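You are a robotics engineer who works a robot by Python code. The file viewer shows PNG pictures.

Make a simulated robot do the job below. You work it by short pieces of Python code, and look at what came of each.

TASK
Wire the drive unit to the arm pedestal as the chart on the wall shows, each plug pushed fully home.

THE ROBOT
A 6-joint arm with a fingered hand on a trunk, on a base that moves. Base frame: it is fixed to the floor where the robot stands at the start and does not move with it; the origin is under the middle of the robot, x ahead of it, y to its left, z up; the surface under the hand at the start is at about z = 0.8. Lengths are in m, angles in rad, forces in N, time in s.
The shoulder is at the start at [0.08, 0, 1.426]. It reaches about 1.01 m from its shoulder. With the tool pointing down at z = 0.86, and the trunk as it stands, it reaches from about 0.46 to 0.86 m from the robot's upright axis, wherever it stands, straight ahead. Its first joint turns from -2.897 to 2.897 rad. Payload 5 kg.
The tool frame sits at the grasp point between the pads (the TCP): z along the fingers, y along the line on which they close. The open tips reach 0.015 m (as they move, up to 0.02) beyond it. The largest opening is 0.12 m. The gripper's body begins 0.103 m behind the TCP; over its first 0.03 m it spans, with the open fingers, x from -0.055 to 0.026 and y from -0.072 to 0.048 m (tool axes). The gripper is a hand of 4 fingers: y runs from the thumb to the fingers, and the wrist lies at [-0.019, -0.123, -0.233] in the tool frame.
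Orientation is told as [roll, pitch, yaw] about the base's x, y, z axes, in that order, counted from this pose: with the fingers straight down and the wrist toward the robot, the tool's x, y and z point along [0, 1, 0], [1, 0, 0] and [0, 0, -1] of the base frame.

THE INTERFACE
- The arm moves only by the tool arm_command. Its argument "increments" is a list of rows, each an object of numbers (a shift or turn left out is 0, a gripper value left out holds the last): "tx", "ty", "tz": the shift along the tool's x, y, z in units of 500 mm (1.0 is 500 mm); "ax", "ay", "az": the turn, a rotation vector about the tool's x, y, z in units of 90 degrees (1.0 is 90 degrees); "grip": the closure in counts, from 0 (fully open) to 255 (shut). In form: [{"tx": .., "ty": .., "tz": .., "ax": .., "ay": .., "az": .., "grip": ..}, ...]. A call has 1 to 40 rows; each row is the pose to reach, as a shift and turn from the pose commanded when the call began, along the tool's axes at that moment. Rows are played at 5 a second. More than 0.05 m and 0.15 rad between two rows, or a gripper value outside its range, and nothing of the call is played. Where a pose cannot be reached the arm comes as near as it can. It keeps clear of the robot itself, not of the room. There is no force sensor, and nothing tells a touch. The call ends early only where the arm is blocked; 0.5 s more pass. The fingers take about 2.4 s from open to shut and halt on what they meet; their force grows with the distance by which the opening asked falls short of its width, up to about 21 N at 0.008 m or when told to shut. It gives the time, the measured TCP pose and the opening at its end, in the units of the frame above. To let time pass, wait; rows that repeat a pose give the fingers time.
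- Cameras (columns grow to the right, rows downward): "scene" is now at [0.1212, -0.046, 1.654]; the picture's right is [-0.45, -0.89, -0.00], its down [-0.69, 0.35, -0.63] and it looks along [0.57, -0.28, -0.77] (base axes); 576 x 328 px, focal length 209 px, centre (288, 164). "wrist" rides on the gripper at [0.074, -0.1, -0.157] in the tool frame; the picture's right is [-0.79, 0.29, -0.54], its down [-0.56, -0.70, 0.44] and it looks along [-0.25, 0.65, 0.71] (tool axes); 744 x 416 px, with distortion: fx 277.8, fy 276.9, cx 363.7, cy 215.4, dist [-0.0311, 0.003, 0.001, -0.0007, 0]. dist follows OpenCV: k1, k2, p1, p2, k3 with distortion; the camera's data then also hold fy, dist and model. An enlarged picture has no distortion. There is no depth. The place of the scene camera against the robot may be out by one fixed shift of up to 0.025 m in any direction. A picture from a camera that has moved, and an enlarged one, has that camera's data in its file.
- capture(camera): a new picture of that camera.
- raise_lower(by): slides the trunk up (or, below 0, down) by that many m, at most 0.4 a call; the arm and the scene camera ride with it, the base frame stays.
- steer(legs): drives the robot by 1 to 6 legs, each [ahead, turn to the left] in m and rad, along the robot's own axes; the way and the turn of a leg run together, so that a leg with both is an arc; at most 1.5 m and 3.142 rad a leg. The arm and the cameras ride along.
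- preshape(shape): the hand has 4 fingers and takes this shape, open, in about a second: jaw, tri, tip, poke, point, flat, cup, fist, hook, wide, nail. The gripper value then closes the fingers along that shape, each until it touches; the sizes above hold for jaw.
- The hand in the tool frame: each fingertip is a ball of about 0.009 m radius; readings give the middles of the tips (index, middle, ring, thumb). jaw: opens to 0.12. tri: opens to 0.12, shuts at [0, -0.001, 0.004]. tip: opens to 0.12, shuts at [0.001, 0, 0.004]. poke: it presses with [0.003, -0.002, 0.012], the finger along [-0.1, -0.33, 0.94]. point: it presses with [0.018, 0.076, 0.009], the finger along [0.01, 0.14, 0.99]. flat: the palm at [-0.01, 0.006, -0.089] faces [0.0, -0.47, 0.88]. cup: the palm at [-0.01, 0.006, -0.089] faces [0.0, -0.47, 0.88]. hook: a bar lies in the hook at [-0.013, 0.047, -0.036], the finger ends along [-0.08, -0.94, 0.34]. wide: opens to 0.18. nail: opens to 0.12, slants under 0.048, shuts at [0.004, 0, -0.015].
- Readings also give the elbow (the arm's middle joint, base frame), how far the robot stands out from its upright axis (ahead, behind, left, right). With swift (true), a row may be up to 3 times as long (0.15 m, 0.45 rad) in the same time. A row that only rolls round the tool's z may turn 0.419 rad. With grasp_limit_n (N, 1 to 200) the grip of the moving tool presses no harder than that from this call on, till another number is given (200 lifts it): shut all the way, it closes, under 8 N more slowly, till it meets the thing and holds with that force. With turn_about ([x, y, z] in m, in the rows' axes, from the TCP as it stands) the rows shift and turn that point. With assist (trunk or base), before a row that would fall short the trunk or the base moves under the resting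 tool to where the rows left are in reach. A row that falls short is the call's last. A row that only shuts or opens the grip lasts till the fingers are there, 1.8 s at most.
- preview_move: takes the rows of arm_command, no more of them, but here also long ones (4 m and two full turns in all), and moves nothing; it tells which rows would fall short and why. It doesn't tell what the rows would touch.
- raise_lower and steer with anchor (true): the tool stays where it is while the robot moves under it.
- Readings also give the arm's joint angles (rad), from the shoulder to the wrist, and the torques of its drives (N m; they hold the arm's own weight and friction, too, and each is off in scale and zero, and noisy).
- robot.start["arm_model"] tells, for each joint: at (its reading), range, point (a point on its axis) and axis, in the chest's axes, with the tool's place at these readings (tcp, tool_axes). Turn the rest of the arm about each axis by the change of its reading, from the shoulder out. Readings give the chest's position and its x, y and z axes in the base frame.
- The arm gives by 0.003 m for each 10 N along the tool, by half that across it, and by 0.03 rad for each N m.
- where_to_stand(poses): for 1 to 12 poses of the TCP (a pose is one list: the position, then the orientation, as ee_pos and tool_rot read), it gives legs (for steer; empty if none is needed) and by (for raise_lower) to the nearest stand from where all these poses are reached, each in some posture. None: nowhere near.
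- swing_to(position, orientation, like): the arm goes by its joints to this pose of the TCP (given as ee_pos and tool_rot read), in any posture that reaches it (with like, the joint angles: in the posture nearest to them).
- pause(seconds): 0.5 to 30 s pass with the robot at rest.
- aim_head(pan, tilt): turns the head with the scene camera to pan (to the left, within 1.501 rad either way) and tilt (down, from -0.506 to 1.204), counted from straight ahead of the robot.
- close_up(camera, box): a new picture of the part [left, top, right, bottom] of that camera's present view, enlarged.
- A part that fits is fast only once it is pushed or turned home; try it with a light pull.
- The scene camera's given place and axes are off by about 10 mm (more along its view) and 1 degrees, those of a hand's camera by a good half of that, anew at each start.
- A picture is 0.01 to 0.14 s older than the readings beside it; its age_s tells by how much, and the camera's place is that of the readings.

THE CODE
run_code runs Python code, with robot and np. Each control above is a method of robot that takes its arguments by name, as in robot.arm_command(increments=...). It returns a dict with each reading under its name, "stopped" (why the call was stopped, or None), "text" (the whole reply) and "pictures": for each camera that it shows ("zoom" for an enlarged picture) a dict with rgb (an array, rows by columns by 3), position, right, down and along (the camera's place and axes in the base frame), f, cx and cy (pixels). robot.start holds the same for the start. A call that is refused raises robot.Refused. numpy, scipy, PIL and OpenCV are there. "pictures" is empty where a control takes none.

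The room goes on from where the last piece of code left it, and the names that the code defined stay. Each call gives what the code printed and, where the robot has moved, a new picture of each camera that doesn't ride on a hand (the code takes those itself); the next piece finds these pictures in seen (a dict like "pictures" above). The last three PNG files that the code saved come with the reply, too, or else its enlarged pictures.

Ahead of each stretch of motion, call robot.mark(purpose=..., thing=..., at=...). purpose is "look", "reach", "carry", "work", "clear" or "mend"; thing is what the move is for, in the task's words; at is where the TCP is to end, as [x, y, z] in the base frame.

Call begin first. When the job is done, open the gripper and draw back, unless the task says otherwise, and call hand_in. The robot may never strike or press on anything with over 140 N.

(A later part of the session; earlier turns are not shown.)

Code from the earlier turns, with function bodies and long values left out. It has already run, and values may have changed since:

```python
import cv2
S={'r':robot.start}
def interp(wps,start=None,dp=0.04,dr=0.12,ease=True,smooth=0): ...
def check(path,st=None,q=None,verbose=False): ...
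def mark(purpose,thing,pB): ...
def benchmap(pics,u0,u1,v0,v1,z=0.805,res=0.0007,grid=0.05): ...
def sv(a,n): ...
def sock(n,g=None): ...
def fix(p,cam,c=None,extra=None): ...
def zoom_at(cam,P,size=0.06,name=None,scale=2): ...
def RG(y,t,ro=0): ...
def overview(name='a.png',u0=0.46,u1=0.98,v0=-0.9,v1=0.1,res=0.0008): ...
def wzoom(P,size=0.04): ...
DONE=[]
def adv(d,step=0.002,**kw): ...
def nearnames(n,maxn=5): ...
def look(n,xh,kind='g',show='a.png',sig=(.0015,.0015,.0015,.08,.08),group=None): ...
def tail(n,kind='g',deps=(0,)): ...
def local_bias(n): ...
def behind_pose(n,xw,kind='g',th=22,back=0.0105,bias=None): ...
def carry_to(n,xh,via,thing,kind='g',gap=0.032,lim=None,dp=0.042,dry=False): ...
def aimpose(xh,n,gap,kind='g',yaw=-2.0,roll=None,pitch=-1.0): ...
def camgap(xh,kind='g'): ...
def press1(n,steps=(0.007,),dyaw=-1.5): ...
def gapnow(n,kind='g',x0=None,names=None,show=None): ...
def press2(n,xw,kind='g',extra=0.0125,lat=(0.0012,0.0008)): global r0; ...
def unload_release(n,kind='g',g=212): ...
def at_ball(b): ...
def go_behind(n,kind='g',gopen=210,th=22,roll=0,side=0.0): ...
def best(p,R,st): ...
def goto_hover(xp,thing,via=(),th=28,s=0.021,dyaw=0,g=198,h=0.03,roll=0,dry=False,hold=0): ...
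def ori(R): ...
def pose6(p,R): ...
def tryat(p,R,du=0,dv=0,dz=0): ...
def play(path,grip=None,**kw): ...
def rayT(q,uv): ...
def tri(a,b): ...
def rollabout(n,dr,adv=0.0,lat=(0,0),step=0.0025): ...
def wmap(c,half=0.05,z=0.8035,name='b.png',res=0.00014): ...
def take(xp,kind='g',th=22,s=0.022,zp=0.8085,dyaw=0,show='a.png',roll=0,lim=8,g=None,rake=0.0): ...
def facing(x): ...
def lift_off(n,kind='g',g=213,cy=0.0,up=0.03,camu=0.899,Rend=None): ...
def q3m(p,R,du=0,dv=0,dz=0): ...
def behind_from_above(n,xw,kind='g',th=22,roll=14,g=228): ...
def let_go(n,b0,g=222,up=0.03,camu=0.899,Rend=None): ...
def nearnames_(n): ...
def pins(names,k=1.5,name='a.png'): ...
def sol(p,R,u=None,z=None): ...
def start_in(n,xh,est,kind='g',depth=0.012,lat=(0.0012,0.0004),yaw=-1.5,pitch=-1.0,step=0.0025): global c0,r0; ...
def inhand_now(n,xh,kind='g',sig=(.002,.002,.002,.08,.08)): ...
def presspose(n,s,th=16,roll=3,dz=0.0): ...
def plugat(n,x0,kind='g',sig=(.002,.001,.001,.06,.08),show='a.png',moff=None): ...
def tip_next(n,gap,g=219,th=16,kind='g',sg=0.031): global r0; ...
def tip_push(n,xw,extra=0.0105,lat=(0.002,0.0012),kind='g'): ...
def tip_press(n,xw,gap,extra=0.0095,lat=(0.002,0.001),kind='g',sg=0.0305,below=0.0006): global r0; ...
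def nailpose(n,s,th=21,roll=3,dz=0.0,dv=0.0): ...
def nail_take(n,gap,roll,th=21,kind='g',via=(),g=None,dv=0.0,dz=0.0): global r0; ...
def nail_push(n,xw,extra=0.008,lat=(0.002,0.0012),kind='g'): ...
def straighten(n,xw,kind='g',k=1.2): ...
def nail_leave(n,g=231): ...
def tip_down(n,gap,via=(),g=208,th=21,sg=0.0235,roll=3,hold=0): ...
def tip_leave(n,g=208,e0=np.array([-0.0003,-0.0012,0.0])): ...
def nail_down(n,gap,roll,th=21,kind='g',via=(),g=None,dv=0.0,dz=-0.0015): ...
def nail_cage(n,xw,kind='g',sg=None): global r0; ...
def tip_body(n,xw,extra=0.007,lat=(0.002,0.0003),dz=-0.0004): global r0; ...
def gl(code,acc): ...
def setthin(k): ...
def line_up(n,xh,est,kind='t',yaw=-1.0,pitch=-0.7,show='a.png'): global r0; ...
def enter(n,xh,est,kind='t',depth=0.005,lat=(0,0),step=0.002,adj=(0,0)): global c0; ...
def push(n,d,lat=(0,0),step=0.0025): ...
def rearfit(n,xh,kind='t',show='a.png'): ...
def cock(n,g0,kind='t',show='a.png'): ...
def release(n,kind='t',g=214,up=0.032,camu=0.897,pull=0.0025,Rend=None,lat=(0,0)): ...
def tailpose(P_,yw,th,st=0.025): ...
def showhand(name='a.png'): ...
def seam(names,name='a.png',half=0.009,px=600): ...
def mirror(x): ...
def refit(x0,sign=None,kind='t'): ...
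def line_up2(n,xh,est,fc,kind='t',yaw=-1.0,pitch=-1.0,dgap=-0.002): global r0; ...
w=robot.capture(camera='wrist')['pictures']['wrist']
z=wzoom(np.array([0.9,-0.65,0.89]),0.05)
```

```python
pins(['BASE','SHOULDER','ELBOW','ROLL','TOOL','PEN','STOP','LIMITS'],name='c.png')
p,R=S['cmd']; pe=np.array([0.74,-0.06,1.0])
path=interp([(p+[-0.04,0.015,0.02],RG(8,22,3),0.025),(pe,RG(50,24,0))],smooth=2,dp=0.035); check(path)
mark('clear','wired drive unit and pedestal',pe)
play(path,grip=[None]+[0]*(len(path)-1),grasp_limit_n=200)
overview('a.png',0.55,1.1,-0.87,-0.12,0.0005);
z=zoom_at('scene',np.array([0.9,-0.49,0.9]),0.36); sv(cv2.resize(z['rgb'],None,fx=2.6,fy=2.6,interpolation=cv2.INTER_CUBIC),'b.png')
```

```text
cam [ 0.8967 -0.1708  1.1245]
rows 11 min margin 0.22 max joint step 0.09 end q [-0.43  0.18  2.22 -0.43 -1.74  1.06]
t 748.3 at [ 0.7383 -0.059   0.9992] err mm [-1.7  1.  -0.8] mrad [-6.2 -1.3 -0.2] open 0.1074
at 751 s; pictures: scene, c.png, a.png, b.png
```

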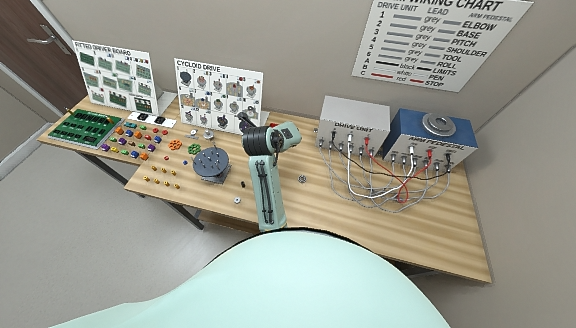

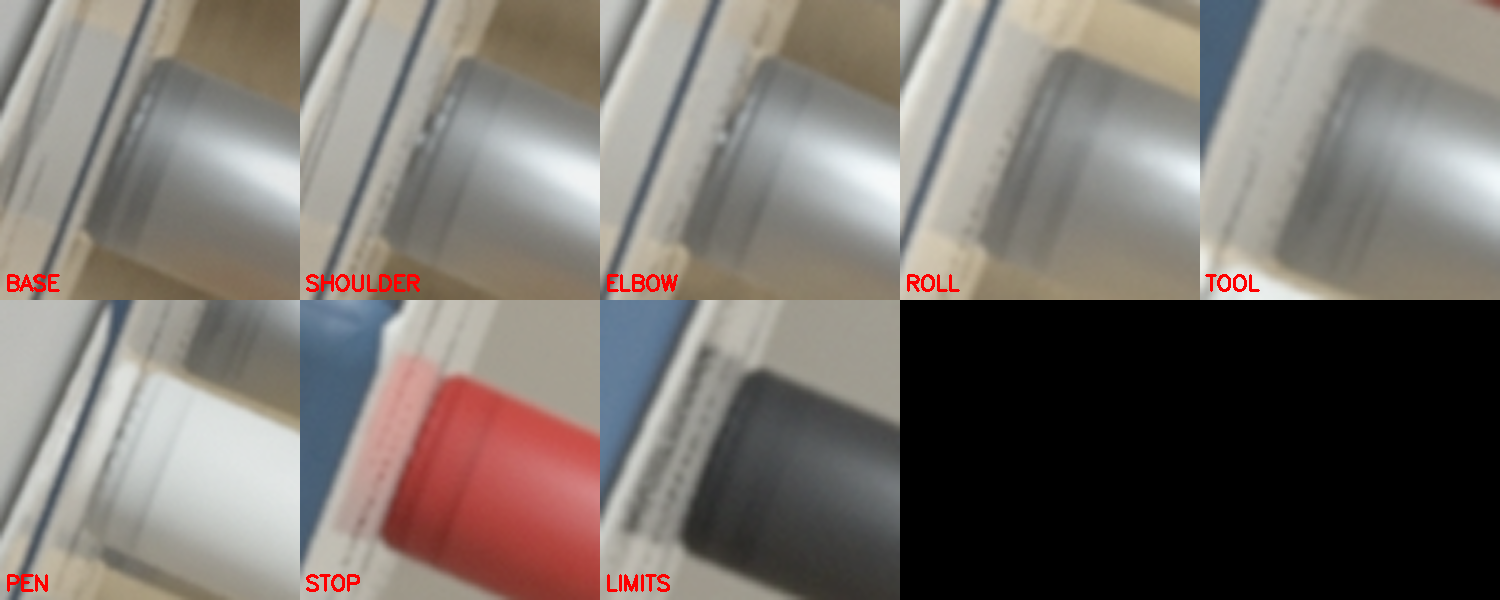

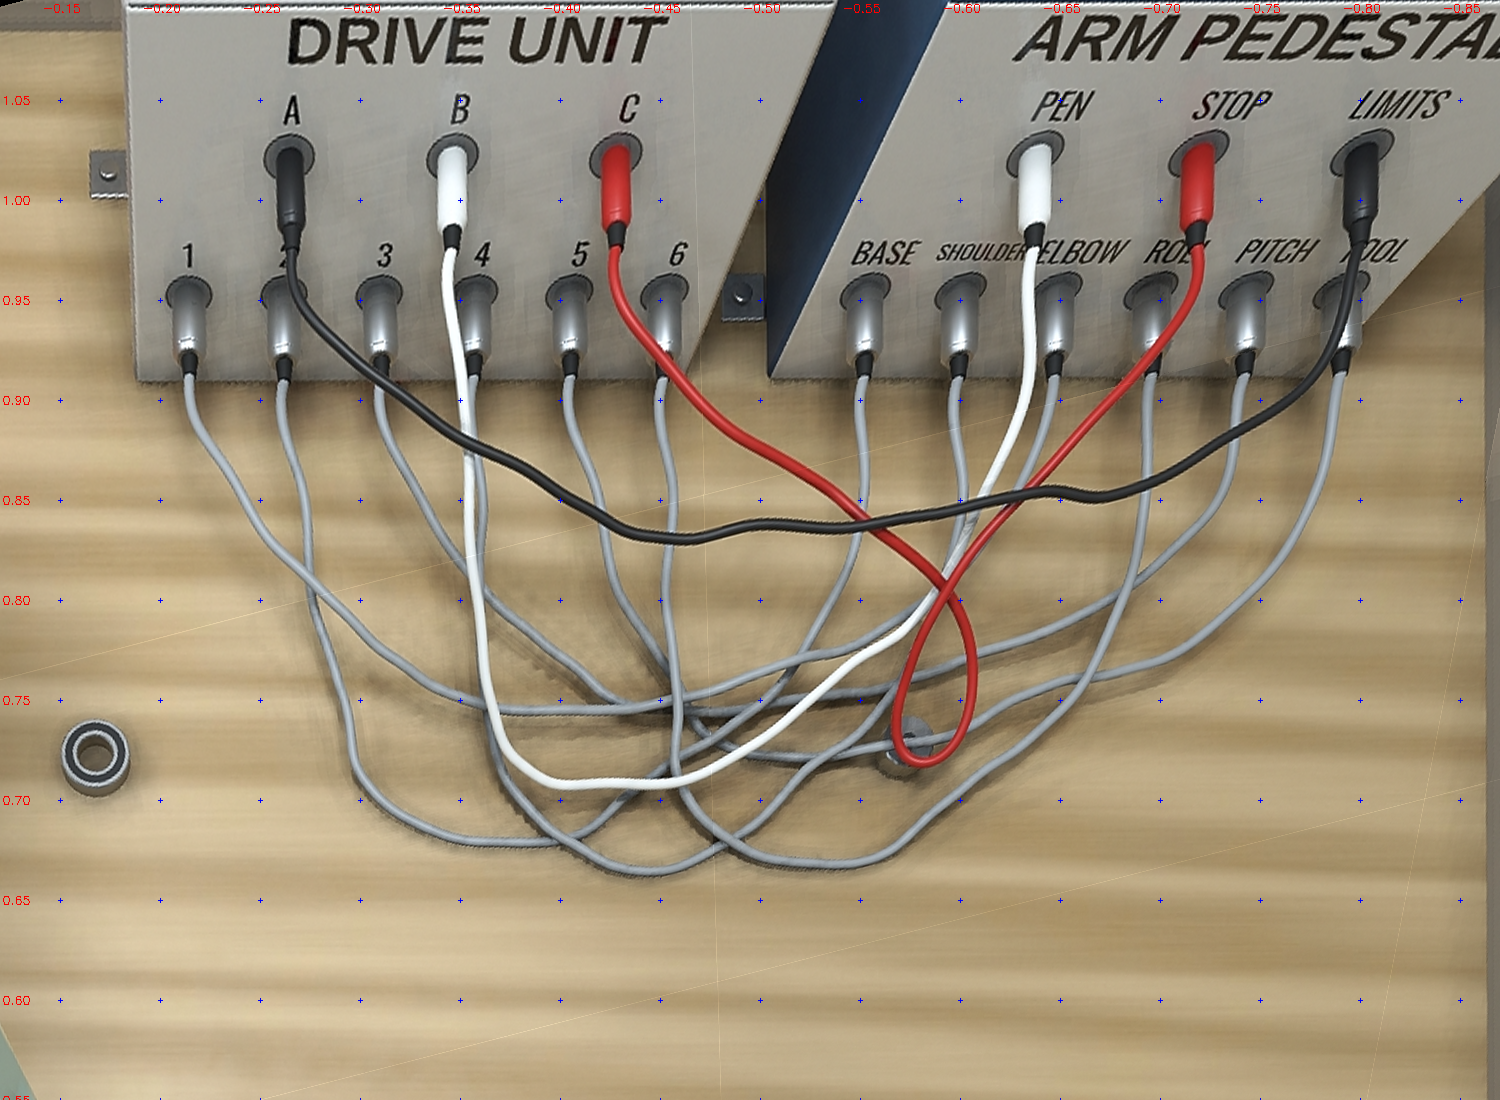

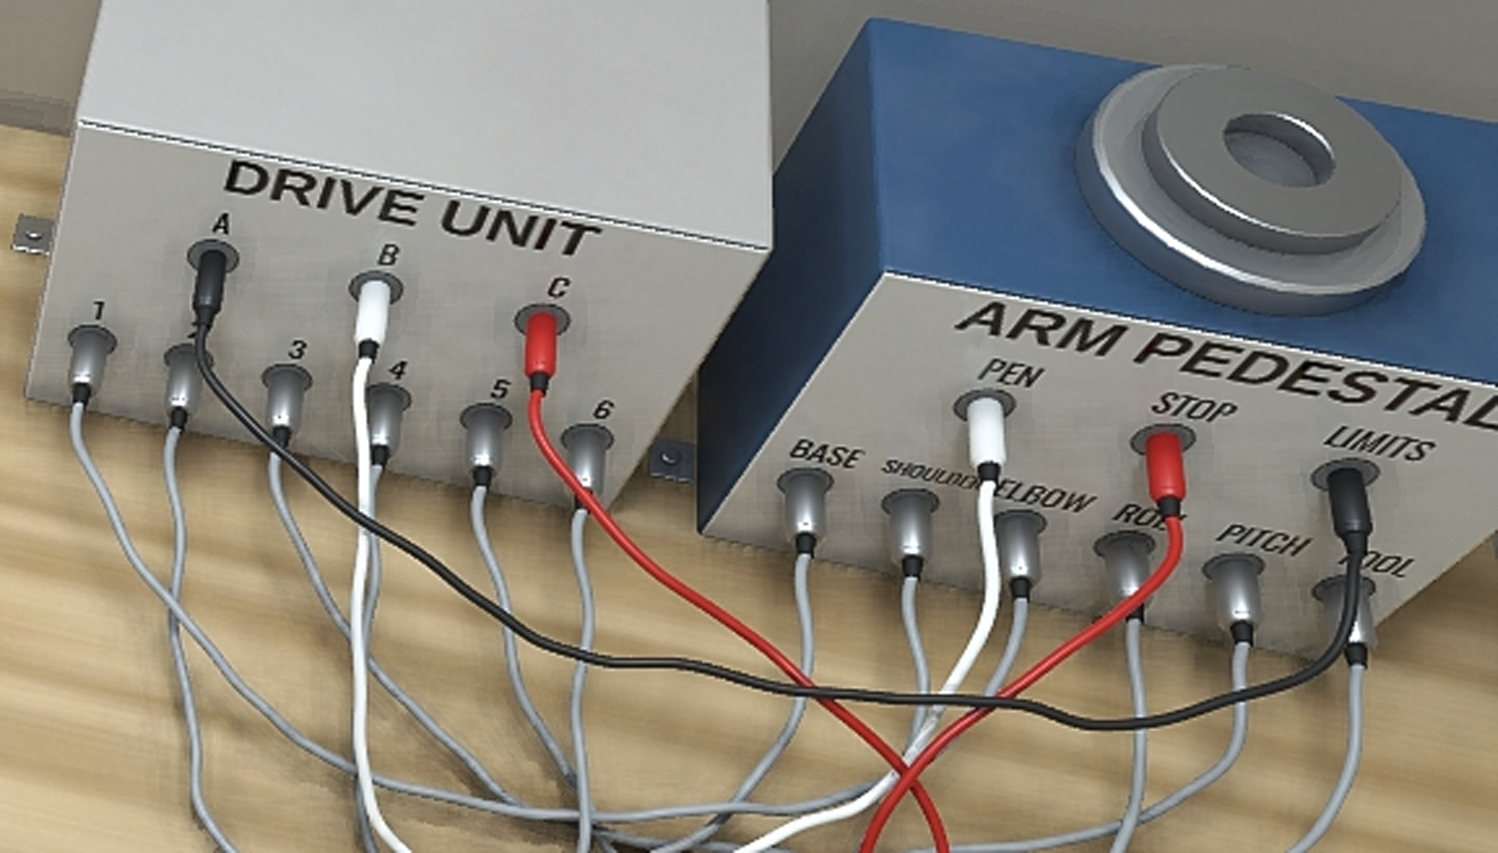

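```python
z=robot.close_up(camera='scene',box=[340,0,540,113])['pictures']['zoom']; sv(cv2.resize(z['rgb'],None,fx=2,fy=2,interpolation=cv2.INTER_CUBIC),'a.png')
s0=fix(robot.start['pictures']['scene'],'scene'); now=fix(robot.capture(camera='scene')['pictures']['scene'],'scene')
sv(np.vstack([benchmap([k],0.48,1.0,-0.87,0.5,z=0.808,res=0.001) for k in (s0,now)]),'b.png')
print(S['r']['opening'])
```

```text
0.1074
at 754 s; pictures: a.png, b.png
```

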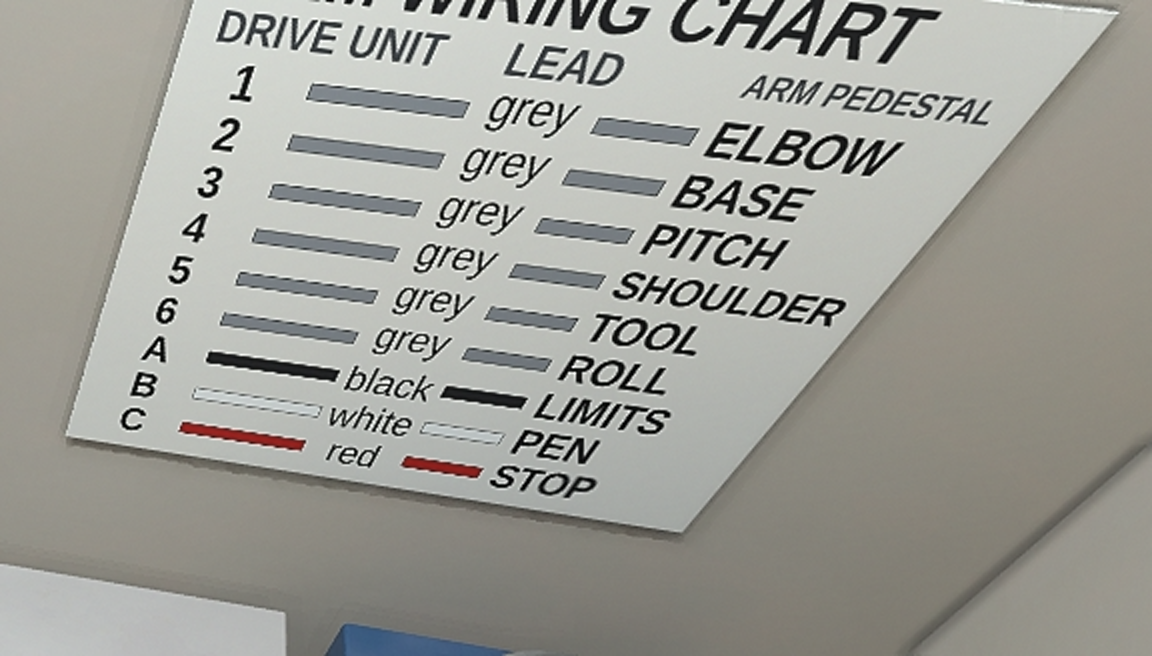

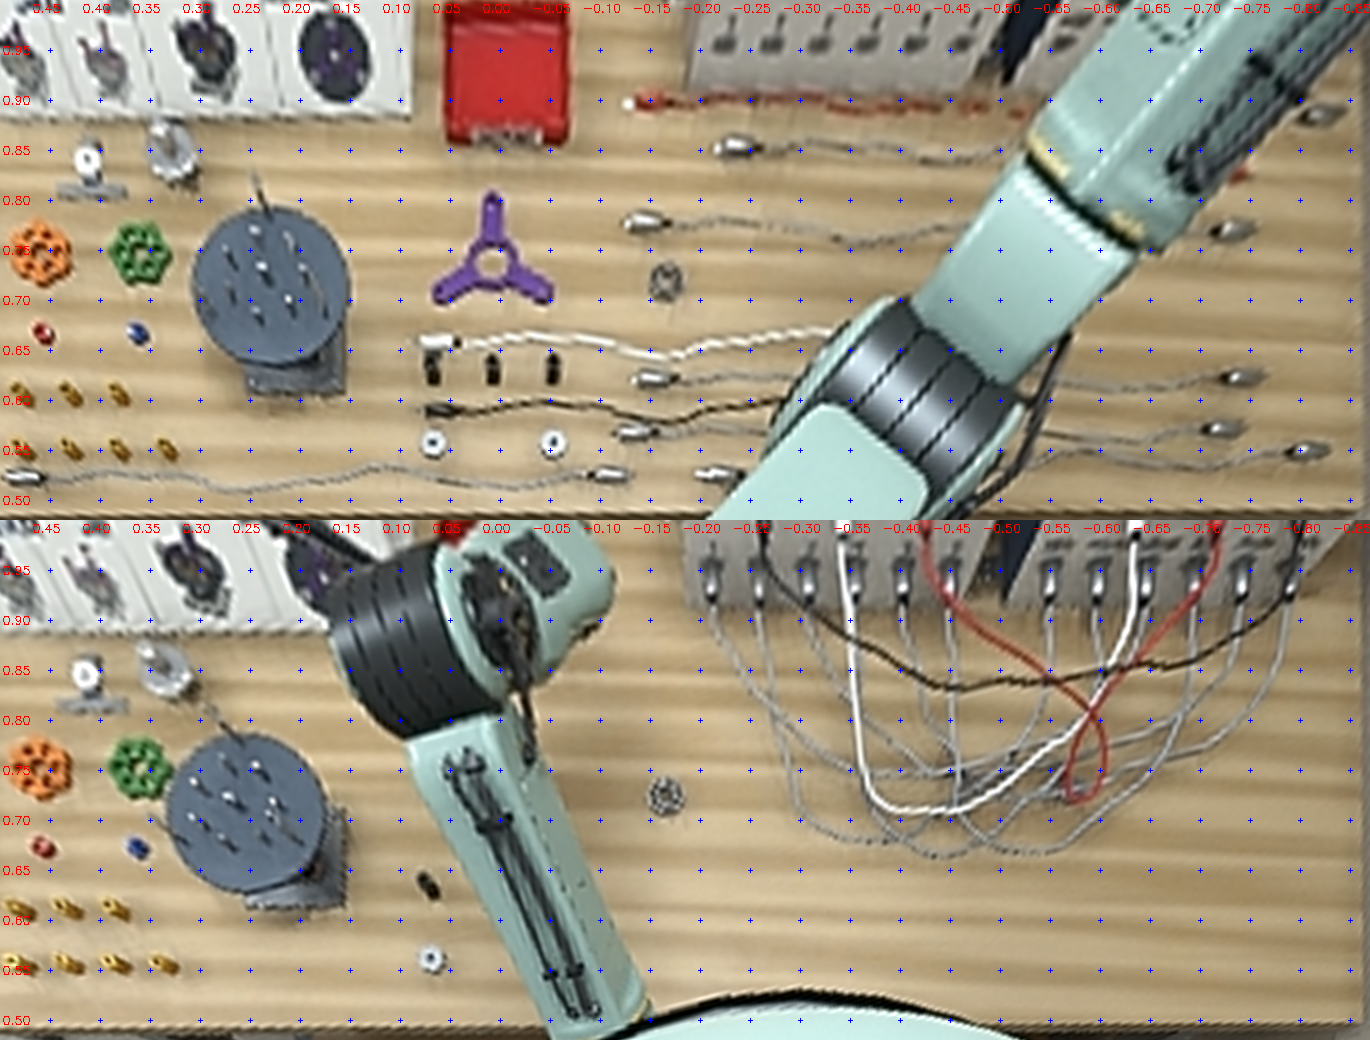

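Request:
hand_in()

```text
Handed in.
```

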